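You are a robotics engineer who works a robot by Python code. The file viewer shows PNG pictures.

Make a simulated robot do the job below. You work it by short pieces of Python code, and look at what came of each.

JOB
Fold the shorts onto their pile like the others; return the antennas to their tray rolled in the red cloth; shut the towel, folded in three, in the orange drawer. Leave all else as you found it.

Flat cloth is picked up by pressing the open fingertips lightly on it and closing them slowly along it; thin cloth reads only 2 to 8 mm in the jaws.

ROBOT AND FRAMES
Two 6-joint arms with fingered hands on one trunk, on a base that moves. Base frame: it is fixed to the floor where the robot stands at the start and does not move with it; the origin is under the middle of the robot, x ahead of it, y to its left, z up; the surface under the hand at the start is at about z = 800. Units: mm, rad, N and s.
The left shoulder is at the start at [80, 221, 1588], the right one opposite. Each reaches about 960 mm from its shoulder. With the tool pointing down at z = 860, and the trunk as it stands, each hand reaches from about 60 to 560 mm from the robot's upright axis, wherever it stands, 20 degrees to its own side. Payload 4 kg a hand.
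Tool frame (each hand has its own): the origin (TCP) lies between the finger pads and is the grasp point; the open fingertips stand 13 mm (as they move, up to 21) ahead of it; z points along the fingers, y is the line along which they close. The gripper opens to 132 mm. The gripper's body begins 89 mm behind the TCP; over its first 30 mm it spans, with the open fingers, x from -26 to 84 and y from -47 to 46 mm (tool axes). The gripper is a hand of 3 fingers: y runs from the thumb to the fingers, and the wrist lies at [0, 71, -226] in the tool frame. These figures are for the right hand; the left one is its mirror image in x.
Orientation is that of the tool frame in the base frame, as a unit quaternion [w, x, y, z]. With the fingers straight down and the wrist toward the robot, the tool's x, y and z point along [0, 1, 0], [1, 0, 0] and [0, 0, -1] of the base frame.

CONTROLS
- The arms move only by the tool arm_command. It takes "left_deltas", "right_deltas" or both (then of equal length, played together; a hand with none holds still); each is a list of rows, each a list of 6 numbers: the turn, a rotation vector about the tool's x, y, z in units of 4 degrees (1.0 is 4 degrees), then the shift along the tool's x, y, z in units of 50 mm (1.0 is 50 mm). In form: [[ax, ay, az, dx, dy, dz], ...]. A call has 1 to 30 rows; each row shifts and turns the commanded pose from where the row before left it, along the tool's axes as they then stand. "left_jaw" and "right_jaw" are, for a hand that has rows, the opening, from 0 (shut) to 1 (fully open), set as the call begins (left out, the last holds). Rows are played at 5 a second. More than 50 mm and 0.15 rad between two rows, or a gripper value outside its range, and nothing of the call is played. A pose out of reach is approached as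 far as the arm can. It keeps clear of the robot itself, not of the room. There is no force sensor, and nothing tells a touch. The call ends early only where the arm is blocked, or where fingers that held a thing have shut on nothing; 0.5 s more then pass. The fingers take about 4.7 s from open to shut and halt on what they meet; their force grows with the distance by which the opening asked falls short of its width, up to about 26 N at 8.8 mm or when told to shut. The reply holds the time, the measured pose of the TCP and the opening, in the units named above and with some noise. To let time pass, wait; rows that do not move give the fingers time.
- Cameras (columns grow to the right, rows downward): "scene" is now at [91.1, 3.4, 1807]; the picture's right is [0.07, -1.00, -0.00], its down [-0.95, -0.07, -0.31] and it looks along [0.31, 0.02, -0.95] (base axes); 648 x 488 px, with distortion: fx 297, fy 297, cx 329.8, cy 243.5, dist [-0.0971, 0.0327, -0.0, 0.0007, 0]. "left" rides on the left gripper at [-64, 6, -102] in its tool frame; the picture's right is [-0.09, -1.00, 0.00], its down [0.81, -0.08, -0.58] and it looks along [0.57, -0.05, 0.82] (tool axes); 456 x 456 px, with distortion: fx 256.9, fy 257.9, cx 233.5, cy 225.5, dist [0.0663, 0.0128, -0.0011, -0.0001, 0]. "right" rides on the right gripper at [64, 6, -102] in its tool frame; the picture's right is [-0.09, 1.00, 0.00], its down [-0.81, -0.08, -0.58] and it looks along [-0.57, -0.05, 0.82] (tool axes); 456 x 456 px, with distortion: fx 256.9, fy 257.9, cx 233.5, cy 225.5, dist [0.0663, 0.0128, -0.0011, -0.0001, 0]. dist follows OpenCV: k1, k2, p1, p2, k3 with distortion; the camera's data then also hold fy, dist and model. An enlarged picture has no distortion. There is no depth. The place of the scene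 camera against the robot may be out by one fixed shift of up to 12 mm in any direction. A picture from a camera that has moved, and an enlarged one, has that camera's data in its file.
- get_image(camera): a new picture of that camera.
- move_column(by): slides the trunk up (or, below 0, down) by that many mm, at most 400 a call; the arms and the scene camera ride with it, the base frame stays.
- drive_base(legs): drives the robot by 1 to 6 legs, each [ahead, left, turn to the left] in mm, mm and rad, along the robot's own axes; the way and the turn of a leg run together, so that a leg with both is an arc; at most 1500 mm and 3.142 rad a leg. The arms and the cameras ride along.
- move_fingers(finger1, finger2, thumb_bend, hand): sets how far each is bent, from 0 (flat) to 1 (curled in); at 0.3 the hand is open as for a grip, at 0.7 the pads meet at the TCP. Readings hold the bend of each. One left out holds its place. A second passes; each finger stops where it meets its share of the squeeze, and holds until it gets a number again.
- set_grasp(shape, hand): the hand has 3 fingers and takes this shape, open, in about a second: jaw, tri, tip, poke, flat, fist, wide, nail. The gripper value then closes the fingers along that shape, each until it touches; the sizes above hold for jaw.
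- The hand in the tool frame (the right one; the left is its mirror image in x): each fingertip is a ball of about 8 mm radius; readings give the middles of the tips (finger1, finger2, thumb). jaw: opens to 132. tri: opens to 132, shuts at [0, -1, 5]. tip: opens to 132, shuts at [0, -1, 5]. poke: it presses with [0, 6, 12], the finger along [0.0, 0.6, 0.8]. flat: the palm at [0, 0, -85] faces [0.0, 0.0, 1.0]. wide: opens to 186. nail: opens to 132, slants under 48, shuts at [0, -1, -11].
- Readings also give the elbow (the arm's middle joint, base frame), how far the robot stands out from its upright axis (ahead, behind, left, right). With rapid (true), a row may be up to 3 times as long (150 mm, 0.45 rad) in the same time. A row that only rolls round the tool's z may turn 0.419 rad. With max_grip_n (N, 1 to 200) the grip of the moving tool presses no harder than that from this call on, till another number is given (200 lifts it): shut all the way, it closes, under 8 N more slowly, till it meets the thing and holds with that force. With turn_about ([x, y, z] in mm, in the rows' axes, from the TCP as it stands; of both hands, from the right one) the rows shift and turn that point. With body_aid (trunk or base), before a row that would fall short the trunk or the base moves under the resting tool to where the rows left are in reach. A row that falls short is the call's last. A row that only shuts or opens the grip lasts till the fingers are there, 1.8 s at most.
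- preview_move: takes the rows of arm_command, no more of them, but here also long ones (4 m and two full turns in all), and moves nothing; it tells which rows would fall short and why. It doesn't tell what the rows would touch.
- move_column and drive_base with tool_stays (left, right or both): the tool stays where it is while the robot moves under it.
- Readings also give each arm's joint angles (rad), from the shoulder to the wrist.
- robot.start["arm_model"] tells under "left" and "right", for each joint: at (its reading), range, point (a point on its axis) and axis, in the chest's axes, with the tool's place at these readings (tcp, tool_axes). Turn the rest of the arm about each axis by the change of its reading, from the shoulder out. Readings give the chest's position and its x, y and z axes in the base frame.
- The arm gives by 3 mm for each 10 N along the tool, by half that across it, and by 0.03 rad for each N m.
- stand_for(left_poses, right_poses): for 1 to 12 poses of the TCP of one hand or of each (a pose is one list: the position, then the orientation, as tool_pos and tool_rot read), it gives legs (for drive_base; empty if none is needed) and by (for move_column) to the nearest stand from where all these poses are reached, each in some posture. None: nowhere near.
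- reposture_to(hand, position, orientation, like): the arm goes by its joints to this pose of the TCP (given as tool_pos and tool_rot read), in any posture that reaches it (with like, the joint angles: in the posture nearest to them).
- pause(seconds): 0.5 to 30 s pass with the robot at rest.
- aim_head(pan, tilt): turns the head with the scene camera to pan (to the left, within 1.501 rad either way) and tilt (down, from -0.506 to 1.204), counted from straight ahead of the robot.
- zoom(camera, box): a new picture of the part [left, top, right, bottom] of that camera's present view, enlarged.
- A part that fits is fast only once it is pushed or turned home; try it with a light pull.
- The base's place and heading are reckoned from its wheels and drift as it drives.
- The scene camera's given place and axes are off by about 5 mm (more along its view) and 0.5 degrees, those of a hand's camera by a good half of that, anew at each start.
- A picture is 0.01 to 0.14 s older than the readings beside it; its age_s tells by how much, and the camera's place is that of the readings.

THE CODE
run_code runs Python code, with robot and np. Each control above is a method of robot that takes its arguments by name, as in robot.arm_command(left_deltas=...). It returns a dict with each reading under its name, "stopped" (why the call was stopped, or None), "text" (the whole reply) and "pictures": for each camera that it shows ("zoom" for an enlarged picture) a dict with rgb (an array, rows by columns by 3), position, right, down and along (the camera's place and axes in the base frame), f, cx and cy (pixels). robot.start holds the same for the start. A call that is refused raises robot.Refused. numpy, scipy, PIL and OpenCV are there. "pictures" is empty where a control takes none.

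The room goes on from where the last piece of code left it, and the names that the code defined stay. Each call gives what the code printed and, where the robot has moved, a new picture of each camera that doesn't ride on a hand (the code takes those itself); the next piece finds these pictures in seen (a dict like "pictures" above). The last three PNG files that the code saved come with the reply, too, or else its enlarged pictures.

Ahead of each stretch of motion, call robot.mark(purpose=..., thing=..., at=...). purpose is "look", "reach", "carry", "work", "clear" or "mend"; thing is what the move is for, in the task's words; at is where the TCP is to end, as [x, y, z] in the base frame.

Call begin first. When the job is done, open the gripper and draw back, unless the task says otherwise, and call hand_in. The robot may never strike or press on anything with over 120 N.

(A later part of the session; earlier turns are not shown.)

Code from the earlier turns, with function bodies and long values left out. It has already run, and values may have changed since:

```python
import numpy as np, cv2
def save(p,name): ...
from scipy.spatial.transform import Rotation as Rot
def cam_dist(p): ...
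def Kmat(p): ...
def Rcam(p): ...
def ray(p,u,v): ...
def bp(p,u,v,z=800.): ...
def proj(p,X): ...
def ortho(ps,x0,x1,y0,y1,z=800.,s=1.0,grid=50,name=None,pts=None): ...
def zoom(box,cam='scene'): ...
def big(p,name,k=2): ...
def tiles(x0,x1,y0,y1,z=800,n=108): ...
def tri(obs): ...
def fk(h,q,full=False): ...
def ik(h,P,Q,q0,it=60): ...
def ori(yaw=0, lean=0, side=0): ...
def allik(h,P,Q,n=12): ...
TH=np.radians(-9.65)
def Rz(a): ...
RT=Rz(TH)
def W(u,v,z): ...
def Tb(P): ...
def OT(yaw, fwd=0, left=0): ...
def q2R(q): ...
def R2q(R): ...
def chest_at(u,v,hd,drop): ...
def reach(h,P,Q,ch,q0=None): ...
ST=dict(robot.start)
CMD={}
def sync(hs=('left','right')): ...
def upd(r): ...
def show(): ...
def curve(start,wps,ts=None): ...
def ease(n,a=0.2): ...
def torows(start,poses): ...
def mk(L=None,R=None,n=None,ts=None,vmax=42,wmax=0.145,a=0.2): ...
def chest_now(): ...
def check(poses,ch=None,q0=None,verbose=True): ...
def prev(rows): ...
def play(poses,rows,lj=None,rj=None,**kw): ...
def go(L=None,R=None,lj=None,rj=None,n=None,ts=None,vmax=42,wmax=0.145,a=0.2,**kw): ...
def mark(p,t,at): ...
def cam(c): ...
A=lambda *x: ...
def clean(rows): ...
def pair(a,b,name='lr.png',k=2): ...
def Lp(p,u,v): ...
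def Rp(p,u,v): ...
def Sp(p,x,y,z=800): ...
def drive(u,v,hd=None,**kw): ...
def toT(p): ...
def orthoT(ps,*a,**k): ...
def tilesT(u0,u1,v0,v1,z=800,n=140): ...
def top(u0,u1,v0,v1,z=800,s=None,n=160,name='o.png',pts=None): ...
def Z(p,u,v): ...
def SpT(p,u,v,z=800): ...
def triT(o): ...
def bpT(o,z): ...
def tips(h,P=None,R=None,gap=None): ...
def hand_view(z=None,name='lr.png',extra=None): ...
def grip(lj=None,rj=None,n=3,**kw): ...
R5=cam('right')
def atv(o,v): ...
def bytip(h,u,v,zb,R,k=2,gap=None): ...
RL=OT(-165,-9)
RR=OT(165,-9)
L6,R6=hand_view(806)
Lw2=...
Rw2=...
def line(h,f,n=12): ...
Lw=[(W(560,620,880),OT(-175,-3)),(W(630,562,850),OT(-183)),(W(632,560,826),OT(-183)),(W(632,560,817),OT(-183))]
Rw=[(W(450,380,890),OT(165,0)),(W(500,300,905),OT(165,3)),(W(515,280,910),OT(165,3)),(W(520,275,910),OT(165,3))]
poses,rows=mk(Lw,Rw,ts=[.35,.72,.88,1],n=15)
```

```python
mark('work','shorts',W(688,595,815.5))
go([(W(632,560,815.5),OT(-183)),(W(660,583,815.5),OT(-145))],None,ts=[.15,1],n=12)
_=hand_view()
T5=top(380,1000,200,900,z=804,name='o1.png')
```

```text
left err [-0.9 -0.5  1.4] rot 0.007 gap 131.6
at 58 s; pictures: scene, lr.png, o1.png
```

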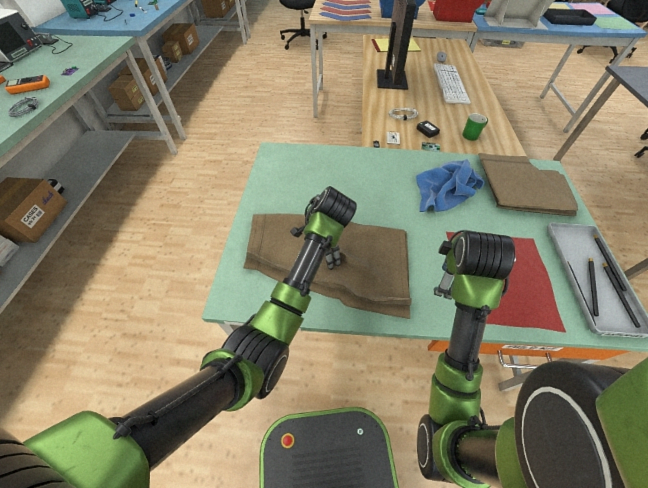

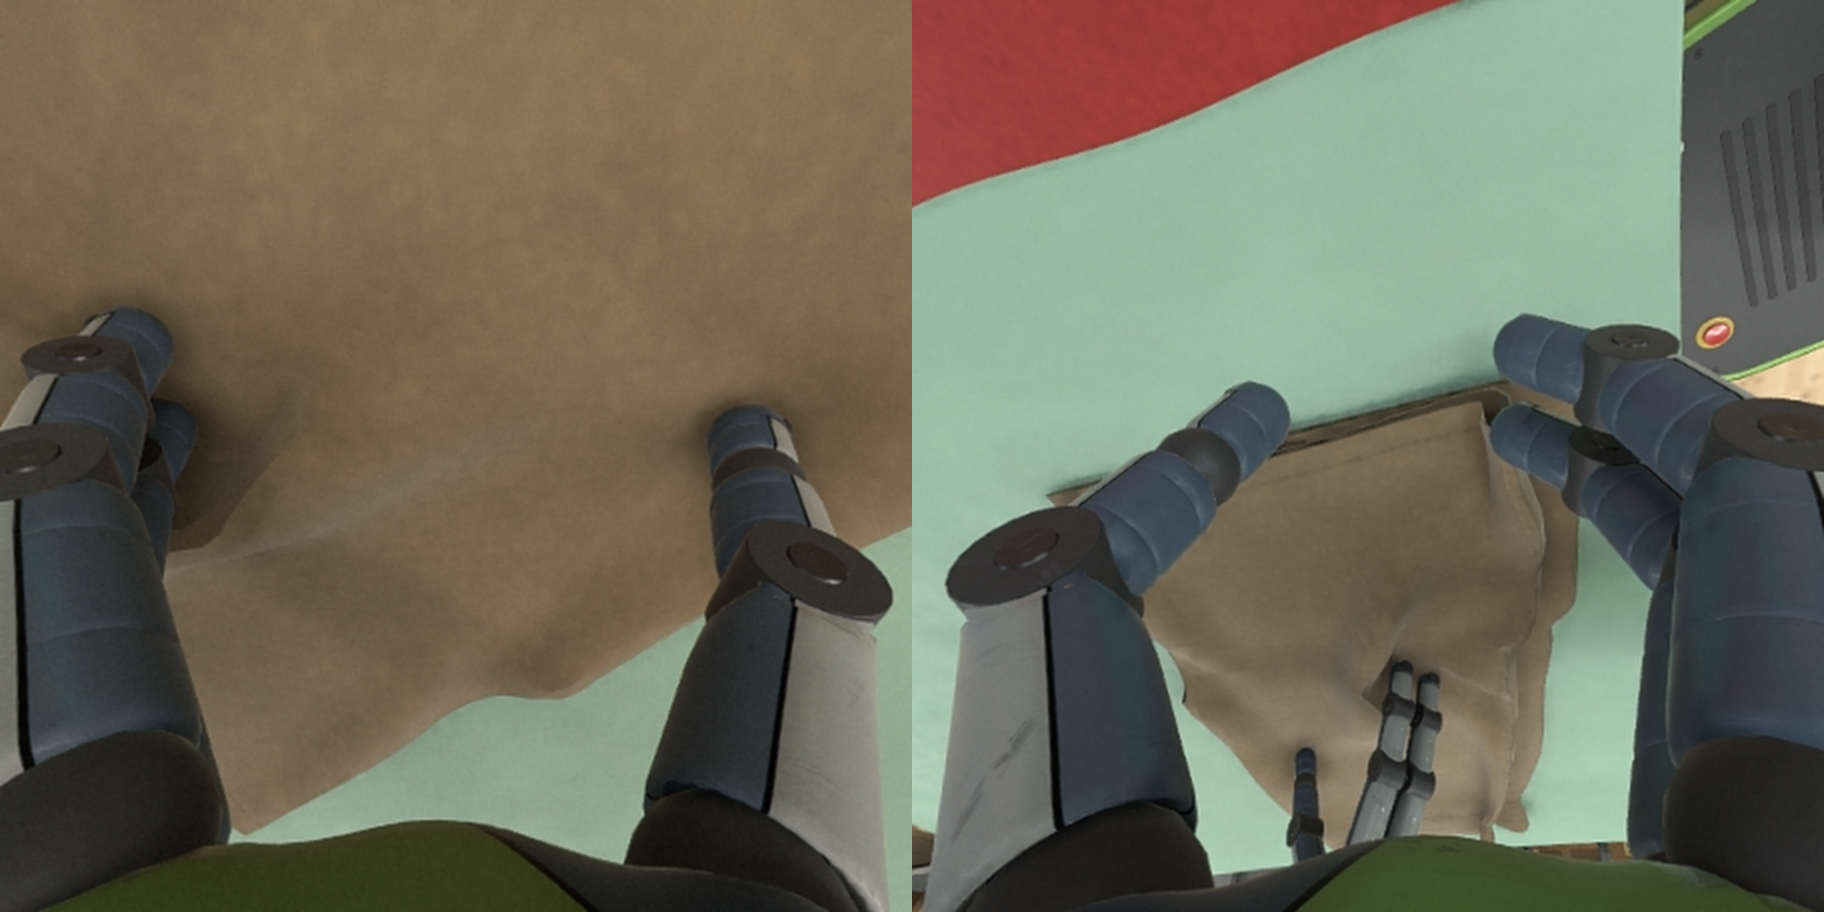

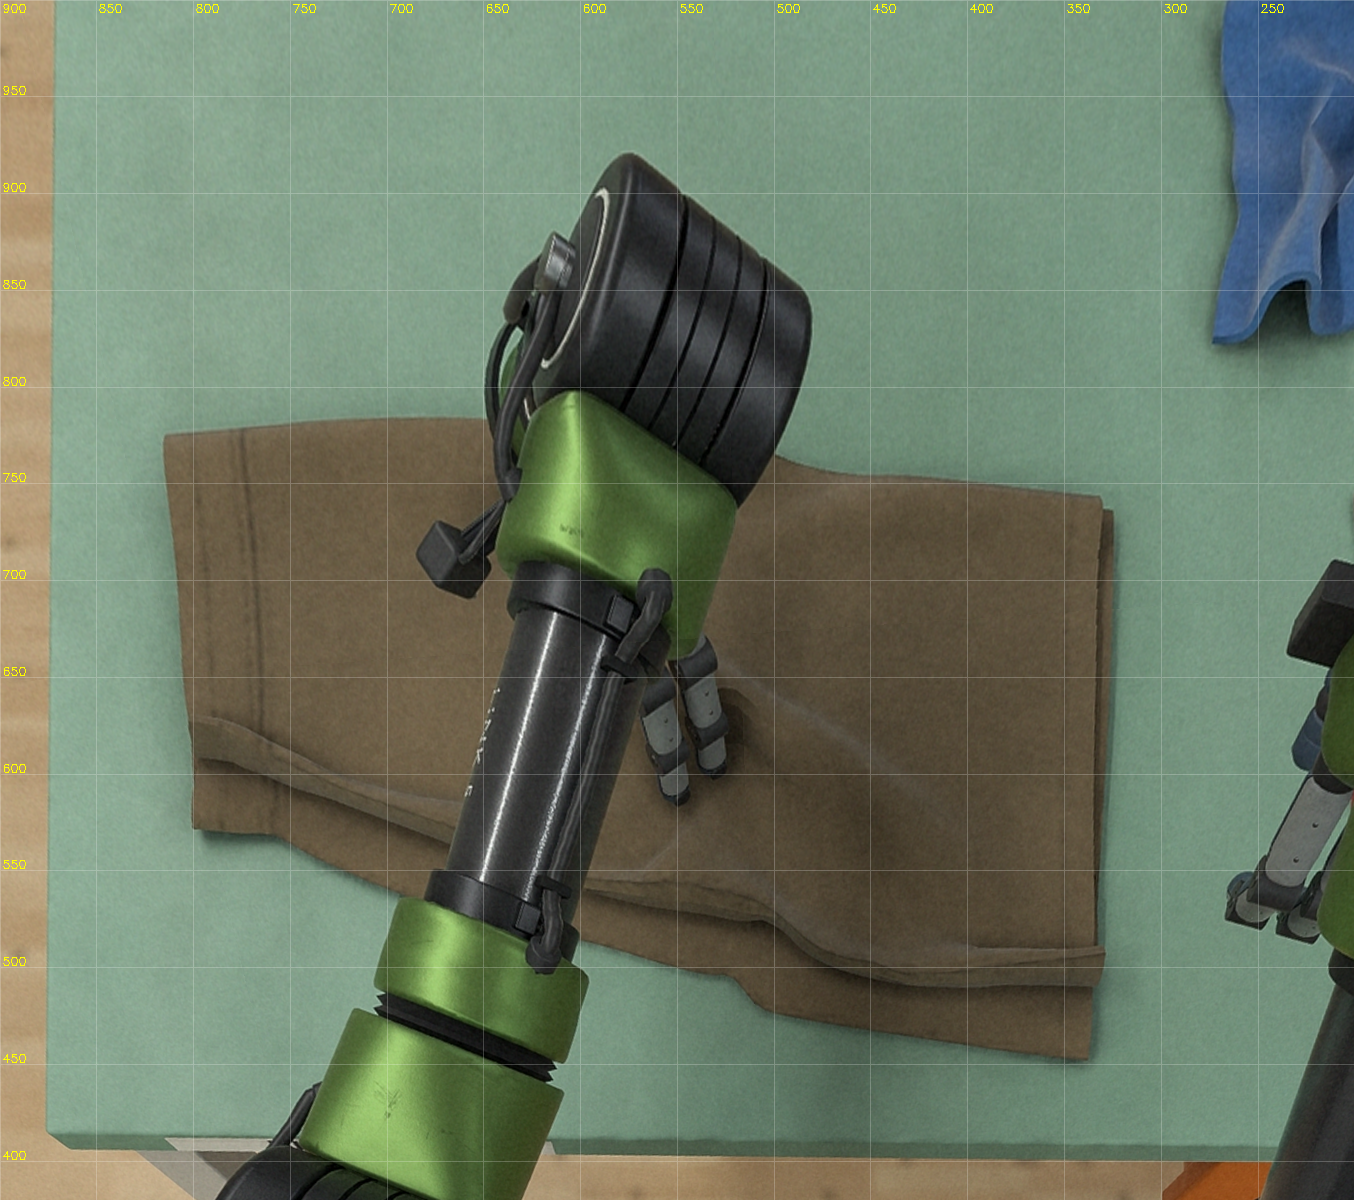

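```python
mark('mend','shorts',W(630,560,815.5))
go([(W(630,560,815.5),OT(-183))],None,n=10)
_=hand_view()
T5=top(380,1000,200,900,z=804,name='o1.png'); show()
```

```text
left err [-0.3  0.1  1.3] rot 0.007 gap 130.8
left T [629.7 560.1 816.8] y [-1.    0.05 -0.  ] z [ 0.  0. -1.] gap 130.8 q [-0.56  0.38  0.    1.56 -0.22 -1.27 -2.83] tips [[-12.0, 73.6, 5.6], [12.6, 74.2, 5.1], [-0.2, -75.2, 4.2]]
right T [520.3 274.5 909.9] y [-0.96  0.26 -0.05] z [ 0.05 -0.   -1.  ] gap 49.8 q [ 0.25 -0.08  0.    2.45 -0.13 -1.63 -3.  ] tips [[11.7, 31.9, 5.0], [-12.2, 33.1, 5.2], [-0.3, -34.3, 4.0]]
base T [ 47. 509.] hd 10.9 chest z 1290.0 t 60.7 stopped None
at 61 s; pictures: scene, lr.png, o1.png
```

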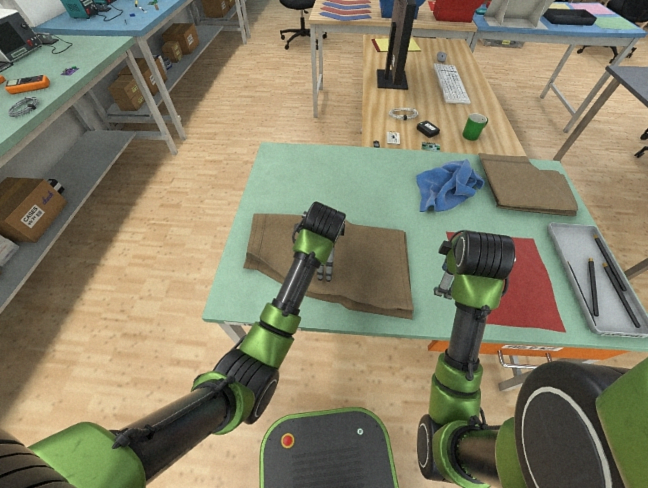

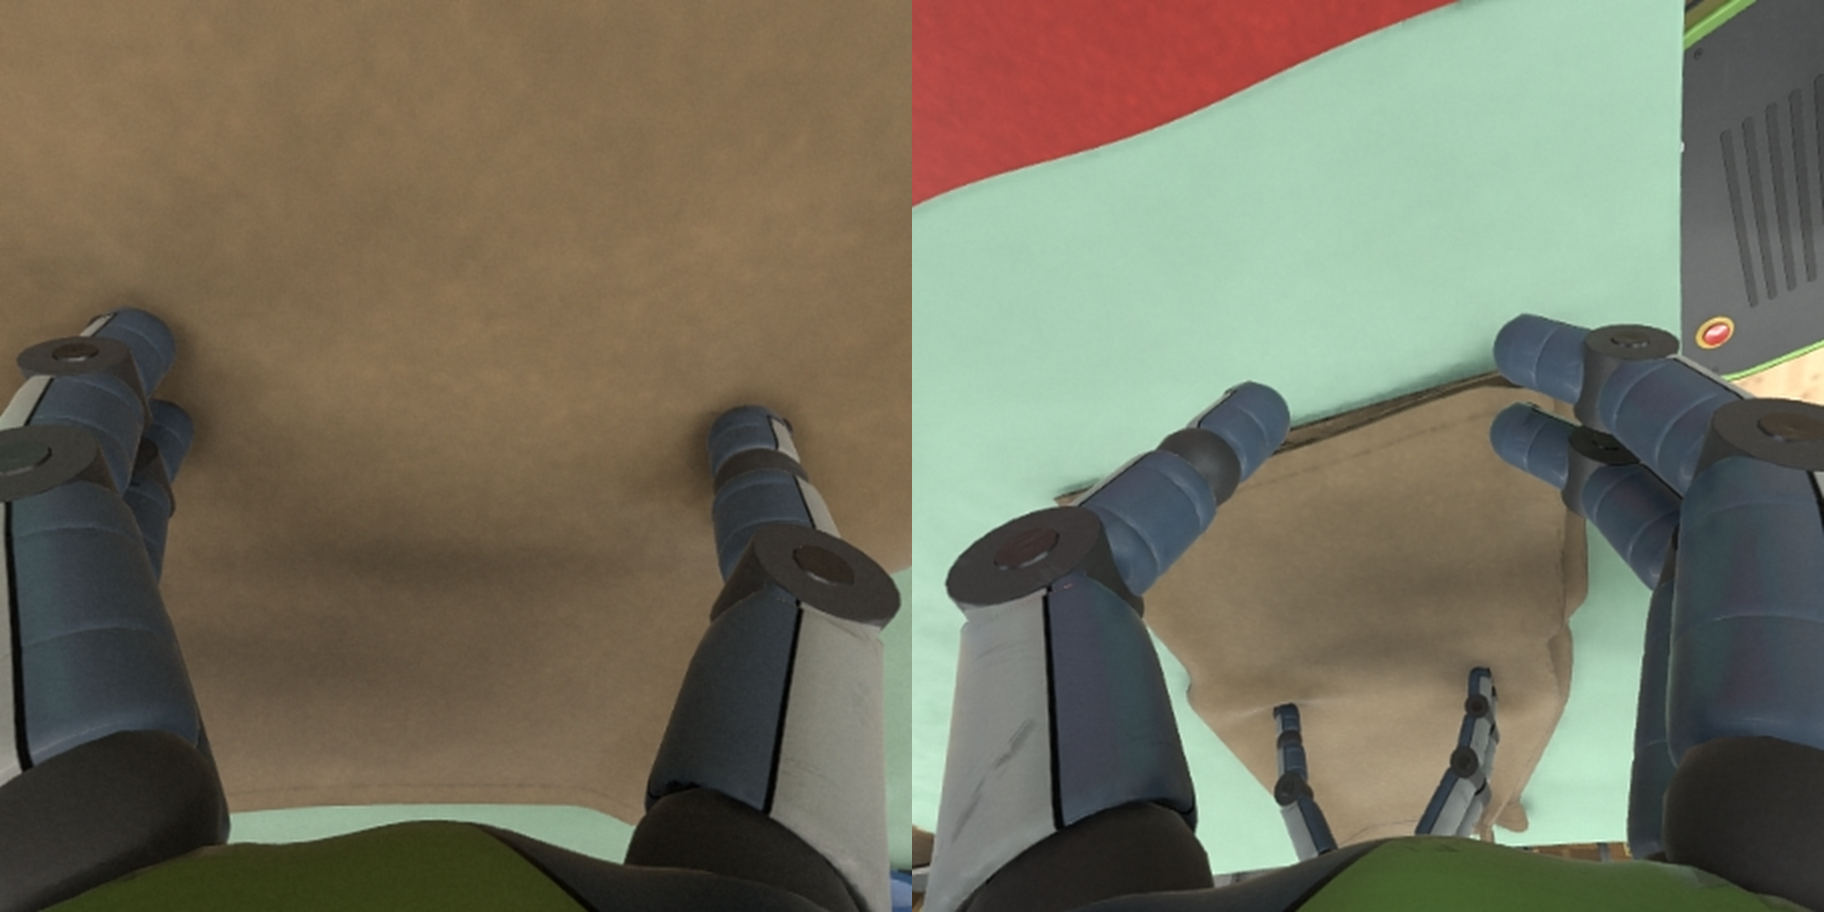

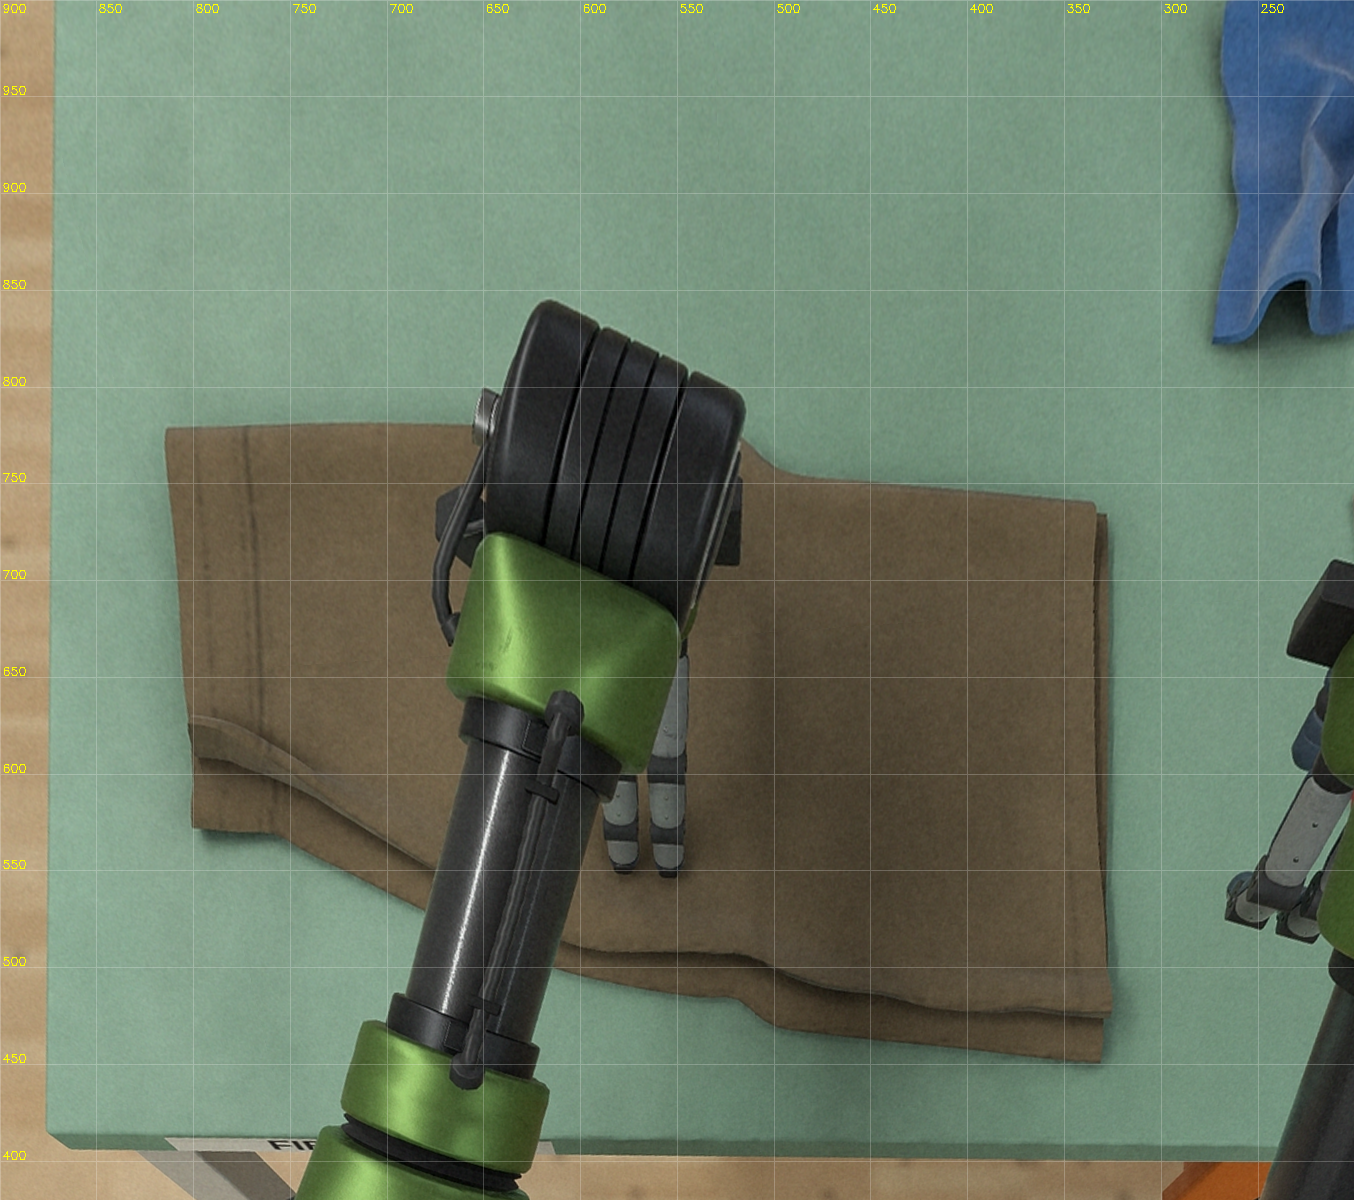

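```python
def RB(x,y,z,yaw,fwd=0,left=0):
    b=ST['robot x, y, heading']; Rb=Rz(b[2])
    return (A(b[0],b[1],0)+Rb@A(x,y,z), Rb@RT.T@OT(yaw,fwd,left))
mark('clear','shorts',RB(540,110,915,-172)[0])
Lw=[(W(630,560,840),OT(-183)),RB(555,100,915,-172)]
Rw=[(W(525,300,912),OT(164,3)),RB(555,-100,915,172)]
poses,rows=mk(Lw,Rw,ts=[.3,1],n=9); check(poses)
if clean(rows): play(poses,rows,lj=60,rj=60)
T6=top(380,900,250,900,z=806,name='o1.png')
mark('look','floor beside the table',ST['left_tool_pos'])
upd(robot.aim_head(pan=1.1,tilt=0.95))
S6=cam('scene')
orthoT([S6],-500,1500,200,2400,z=0,s=.55,grid=200,name='floor.png')
```

```text
left n 9 maxerr 0.1 bad [] margins [1.32 1.45 0.57 2.56 0.36 0.16] maxstep 0.10 min|j6| 1.27 elbow/wrist z [ 943. 1045.] end [-0.32  0.29  0.    2.   -0.29 -1.65 -2.8 ]
right n 9 maxerr 0.0 bad [] margins [1.56 1.08 0.12 2.58 0.33 0.02] maxstep 0.13 min|j6| 1.63 elbow/wrist z [ 913. 1132.] end [-0.3   0.29  0.    2.   -0.28 -1.65 -2.81]
Traceback (most recent call last):
  File "code31", line 9, in <module>
    if clean(rows): play(poses,rows,lj=60,rj=60)
                    ~~~~^^^^^^^^^^^^^^^^^^^^^^^^
  File "code6", line 60, in play
    r=upd(robot.arm_command(**args,**kw))
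          ~~~~~~~~~~~~~~~~~^^^^^^^^^^^^^
Refused: row 7 steps farther than a row can; nothing moved
at 61 s; pictures: scene
```

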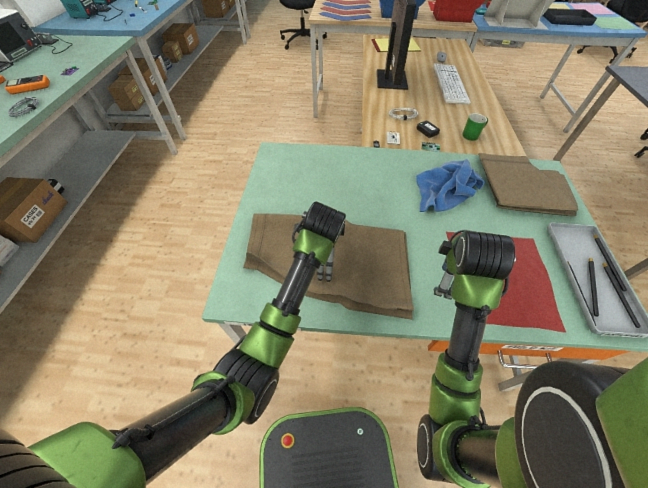

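```python
poses,rows=mk(Lw,Rw,ts=[.3,1]); check(poses)
if clean(rows): play(poses,rows,rj=60)
T6=top(380,900,250,900,z=806,name='o1.png')
mark('look','floor beside the table',ST['left_tool_pos'])
upd(robot.aim_head(pan=1.1,tilt=0.95))
S6=cam('scene')
_=orthoT([S6],-500,1500,200,2400,z=0,s=.55,grid=200,name='floor.png')
```

```text
left n 13 maxerr 0.1 bad [] margins [1.31 1.45 0.57 2.56 0.36 0.15] maxstep 0.07 min|j6| 1.27 elbow/wrist z [ 943. 1044.] end [-0.32  0.29  0.    2.   -0.29 -1.65 -2.8 ]
right n 13 maxerr 0.1 bad [] margins [1.56 1.08 0.12 2.58 0.33 0.01] maxstep 0.09 min|j6| 1.63 elbow/wrist z [ 913. 1132.] end [-0.3   0.29  0.    2.   -0.28 -1.65 -2.81]
left err [-0.5  0.9 -0.2] rot 0.005 gap 131.9
right err [0.1 0.6 0.3] rot 0.001 gap 59.4
at 66 s; pictures: scene, o1.png, floor.png
```

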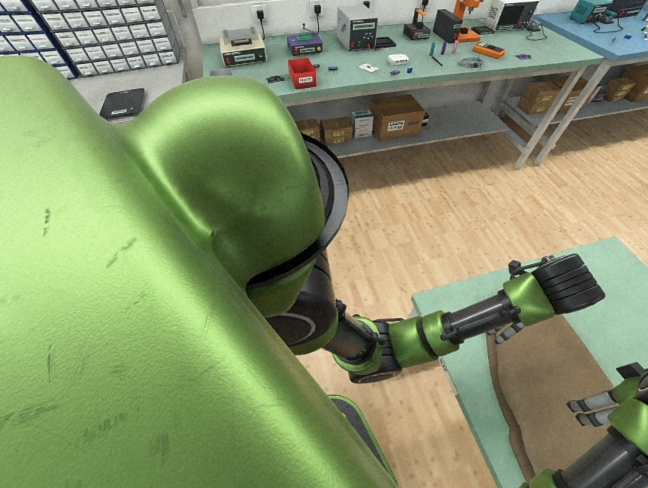

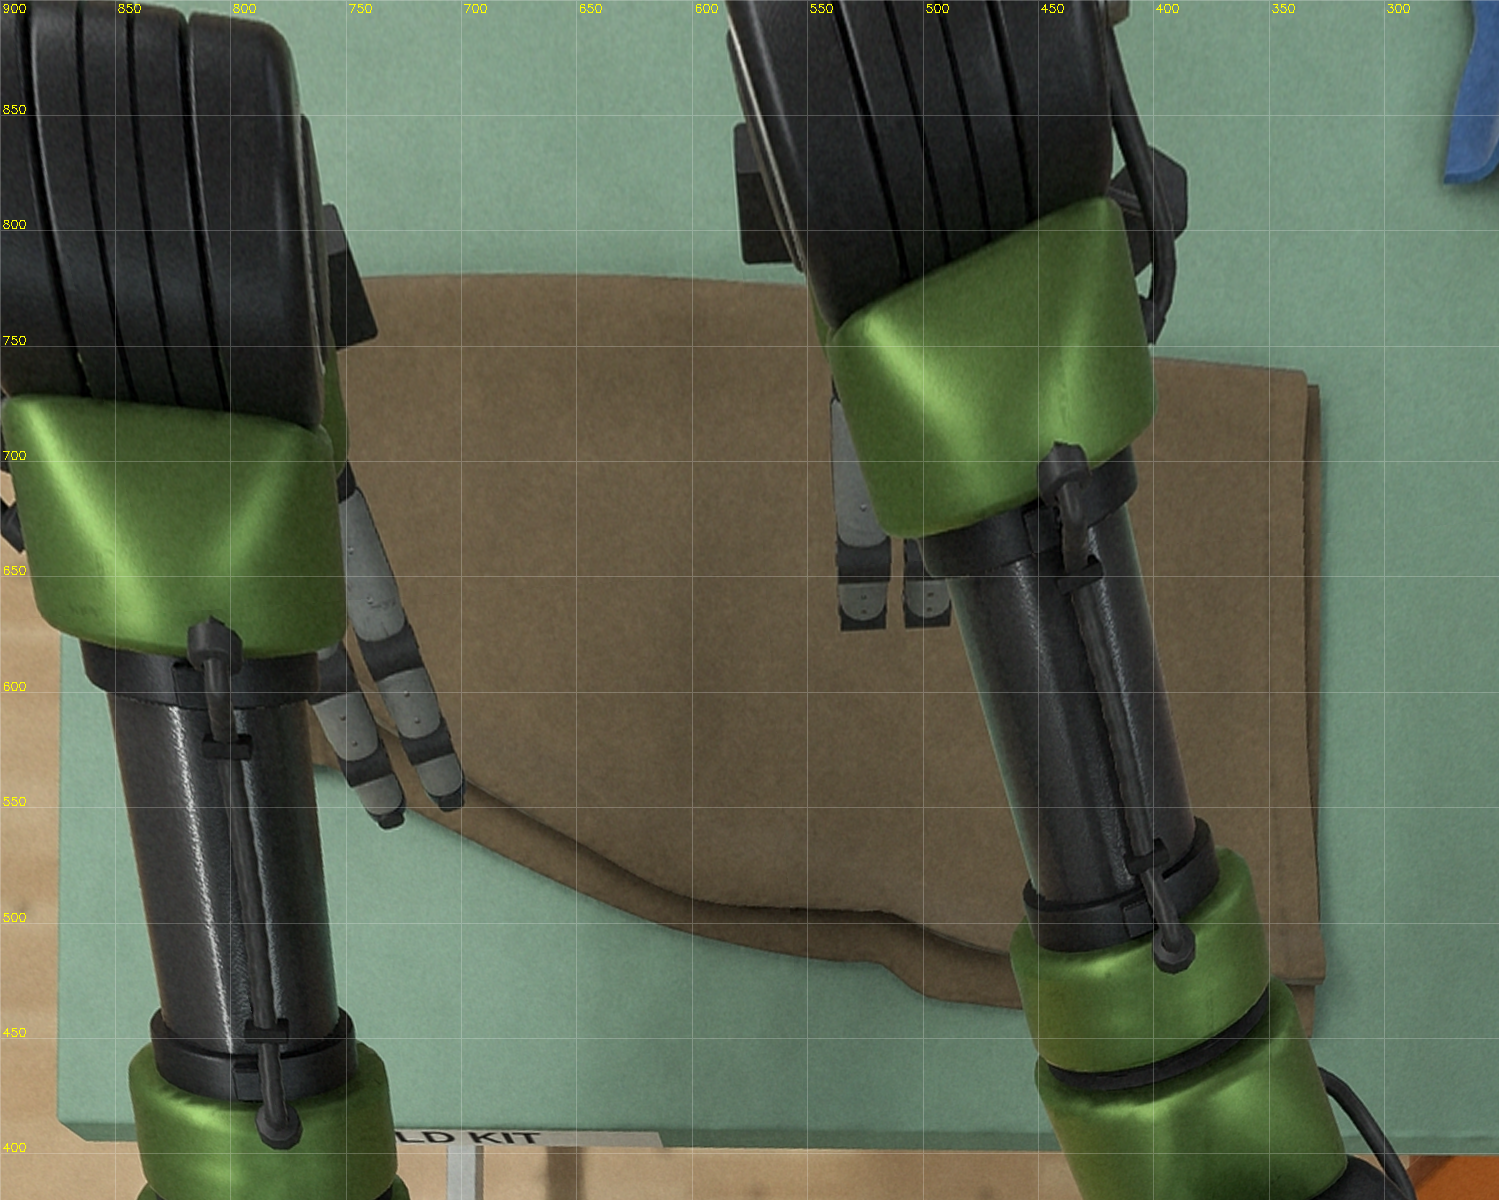

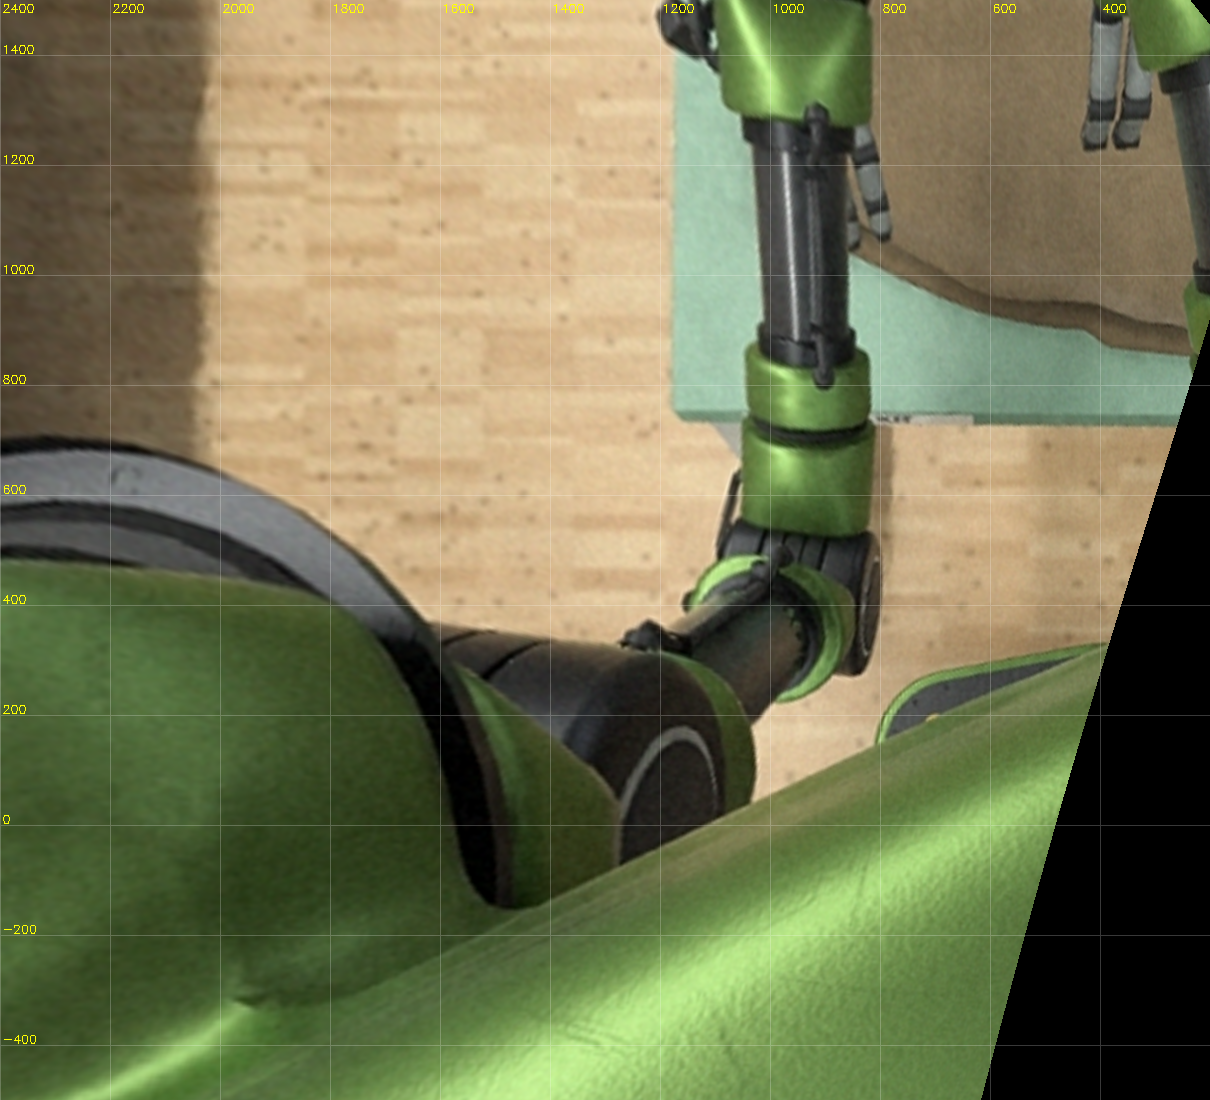

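```python
def legs_for(stops):
    b=np.array(ST['robot x, y, heading'],float); out=[]
    for u,v,hd in stops:
        P=W(u,v,0); d=Rz(-b[2])@(P-A(b[0],b[1],0)); turn=float(np.radians(hd)+TH-b[2])
        d=Rz(-turn/2)@d*(1 if abs(turn)<1e-6 else (turn/2)/np.sin(turn/2))
        out.append([float(d[0]),float(d[1]),turn]); b=A(P[0],P[1],b[2]+turn)
    return out
def route(stops,**kw):
    lg=legs_for(stops); print(np.round(lg,2)); r=upd(robot.drive_base(legs=lg,**kw)); sync()
    if r['stopped']: print(r['text'][:300])
    b=ST['robot x, y, heading']; print('base T',Tb([b[0],b[1],0]).round(0)[:2],'hd',round(np.degrees(b[2]-TH),1))
mark('reach','shorts',W(705,355,816))
upd(robot.aim_head(pan=0,tilt=1.0))
route([(45,860,0),(600,1200,-90)])
```

```text
[[ 3.1860e+01  3.5048e+02 -1.9000e-01]
 [ 1.6886e+02  7.0293e+02 -1.5700e+00]]
base T [ 599. 1187.] hd -91.8
at 74 s; pictures: scene
```

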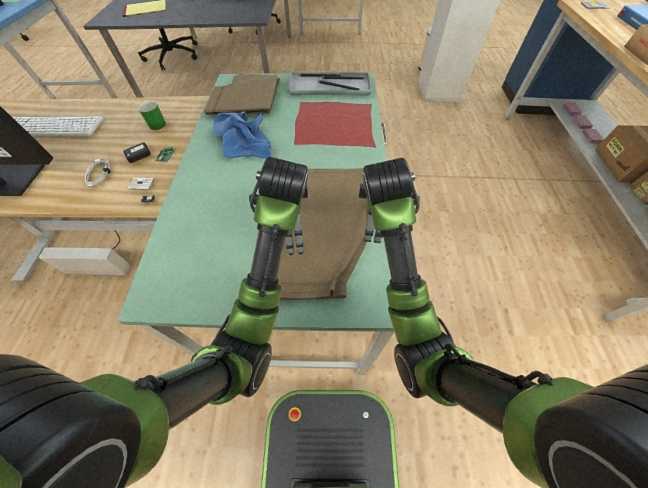

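```python
T7=top(350,1200,200,950,z=804,name='o1.png')
S7=T7[0]
print('corners',[Tb(bp(S7,u,v,800)).round(0) for u,v in((120,319),(219,74),(374,73))])
print('pillar',[Tb(bp(S7,u,v,0)).round(0) for u,v in((420,99),(462,101),(603,319),(506,116))])
z=zoom([240,320,420,420]); big(z,'z.png')
print('bar',[[Tb(bp(S7,320,v,zz)).round(0) for v in(361,370)] for zz in(100,150,200,250)])
```

```text
corners [array([1135.,  829.,  800.]), array([1091., -382.,  800.]), array([ 339., -351.,  800.])]
pillar [array([ -313., -1447.,     0.]), array([ -705., -1421.,     0.]), array([-932.,  647.,    0.]), array([-1047., -1196.,     0.])]
bar [[array([633., 807., 100.]), array([634., 847., 100.])], [array([632., 816., 150.]), array([632., 855., 150.])], [array([630., 826., 200.]), array([631., 863., 200.])], [array([629., 835., 250.]), array([629., 871., 250.])]]
at 74 s; pictures: o1.png, z.png
```

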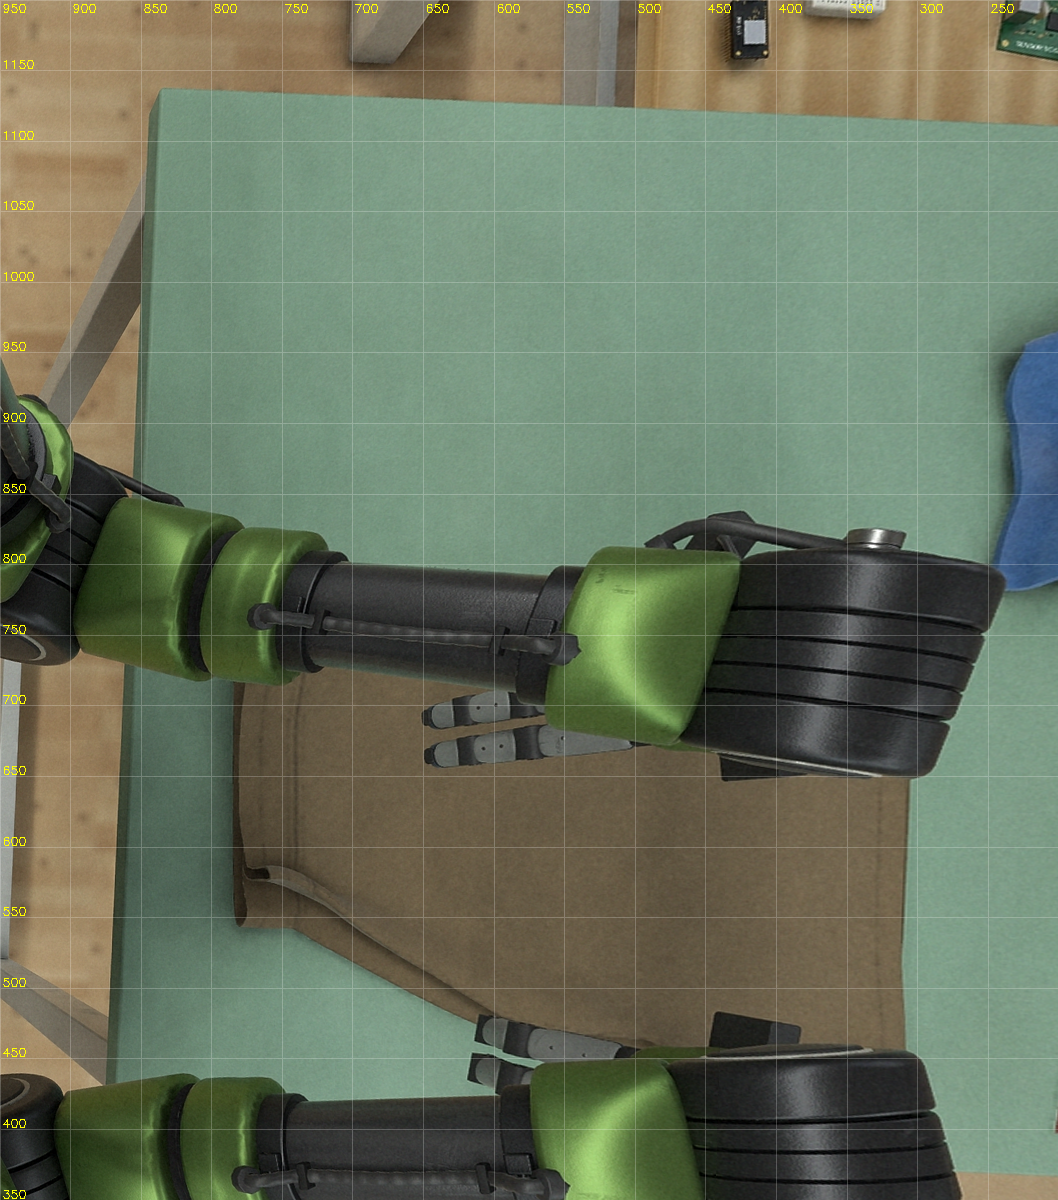

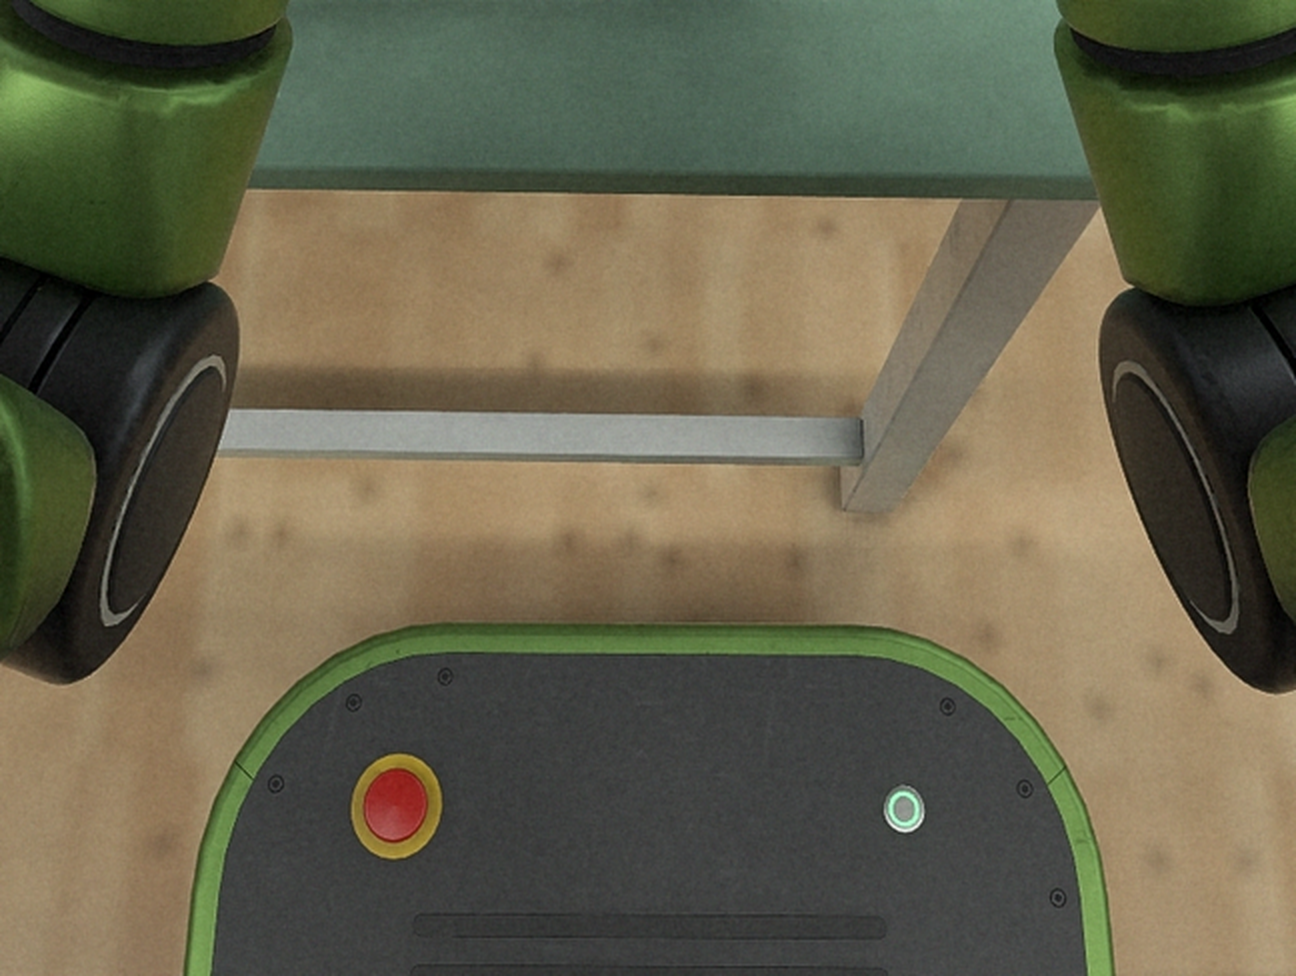

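```python
ORG=np.zeros(3)
def W(u,v,z): return RT@np.array([u,v,z],float)+ORG
def Tb(P): return RT.T@(np.array(P,float)-ORG)
def toT(p):
    q=dict(p)
    for k in('right','down','along'): q[k]=RT.T@np.array(p[k],float)
    q['position']=Tb(p['position']); return q
def play(poses,rows,lj=None,rj=None,**kw):
    n=len(next(iter(rows.values()))); k=int(np.ceil(n/30)); cuts=[round(i*n/k) for i in range(k+1)]
    for a,b in zip(cuts[:-1],cuts[1:]):
        args={h+'_deltas':v[a:b] for h,v in rows.items()}
        if lj is not None: args['left_jaw']=float(lj/132)
        if rj is not None: args['right_jaw']=float(rj/132)
        r=upd(robot.arm_command(**args,**kw))
        if r['stopped']: print('STOPPED',r['stopped'],r['text'][:400]); sync(rows.keys()); return r
    for h in rows:
        CMD[h]=poses[h][-1]; e=RT.T@(np.array(ST[h+'_tool_pos'])-CMD[h][0])
        print(h,'at',Tb(ST[h+'_tool_pos']).round(1),'err',e.round(1),'rot %.3f'%Rot.from_matrix(CMD[h][1].T@q2R(ST[h+'_tool_rot'])).magnitude(),'gap',ST[h+'_finger_gap'])
    return r
def tipsT(h): return np.array([Tb(t) for t in tips(h)]).round(1)
def reframe(p_old,p_new,dang):
    # the point that reads p_old now shall read p_new; the axes turn by dang (deg)
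    global TH,RT,ORG
    P=W(p_old[0],p_old[1],0); TH+=np.radians(dang); RT=Rz(TH); ORG=P-RT@A(p_new[0],p_new[1],0)
reframe((392.6,866.5),(0,0),-92.35)
show()
b=ST['robot x, y, heading']; bu,bv,_=Tb([b[0],b[1],0])
T7=top(-50,750,-50,550,z=804,name='o1.png')
L8,R8=hand_view()
```

```text
left T [224.4 296.6 914.9] y [-0.99 -0.15  0.  ] z [-0. -0. -1.] gap 131.9 q [-0.32  0.29  0.    2.02 -0.29 -1.65 -2.81] tips [[-12.0, 73.6, 5.6], [11.6, 73.6, 6.4], [-0.2, -75.8, 4.2]]
right T [226.9  95.9 915.2] y [-0.99  0.13  0.  ] z [-0.  0. -1.] gap 59.4 q [-0.31  0.28  0.    2.02 -0.28 -1.65 -2.81] tips [[11.9, 38.6, 4.7], [-11.9, 37.7, 5.2], [0.1, -37.9, 4.0]]
base T [-329.  193.] hd 0.5 chest z 1290.0 t 73.6 stopped None
at 74 s; pictures: o1.png, lr.png
```

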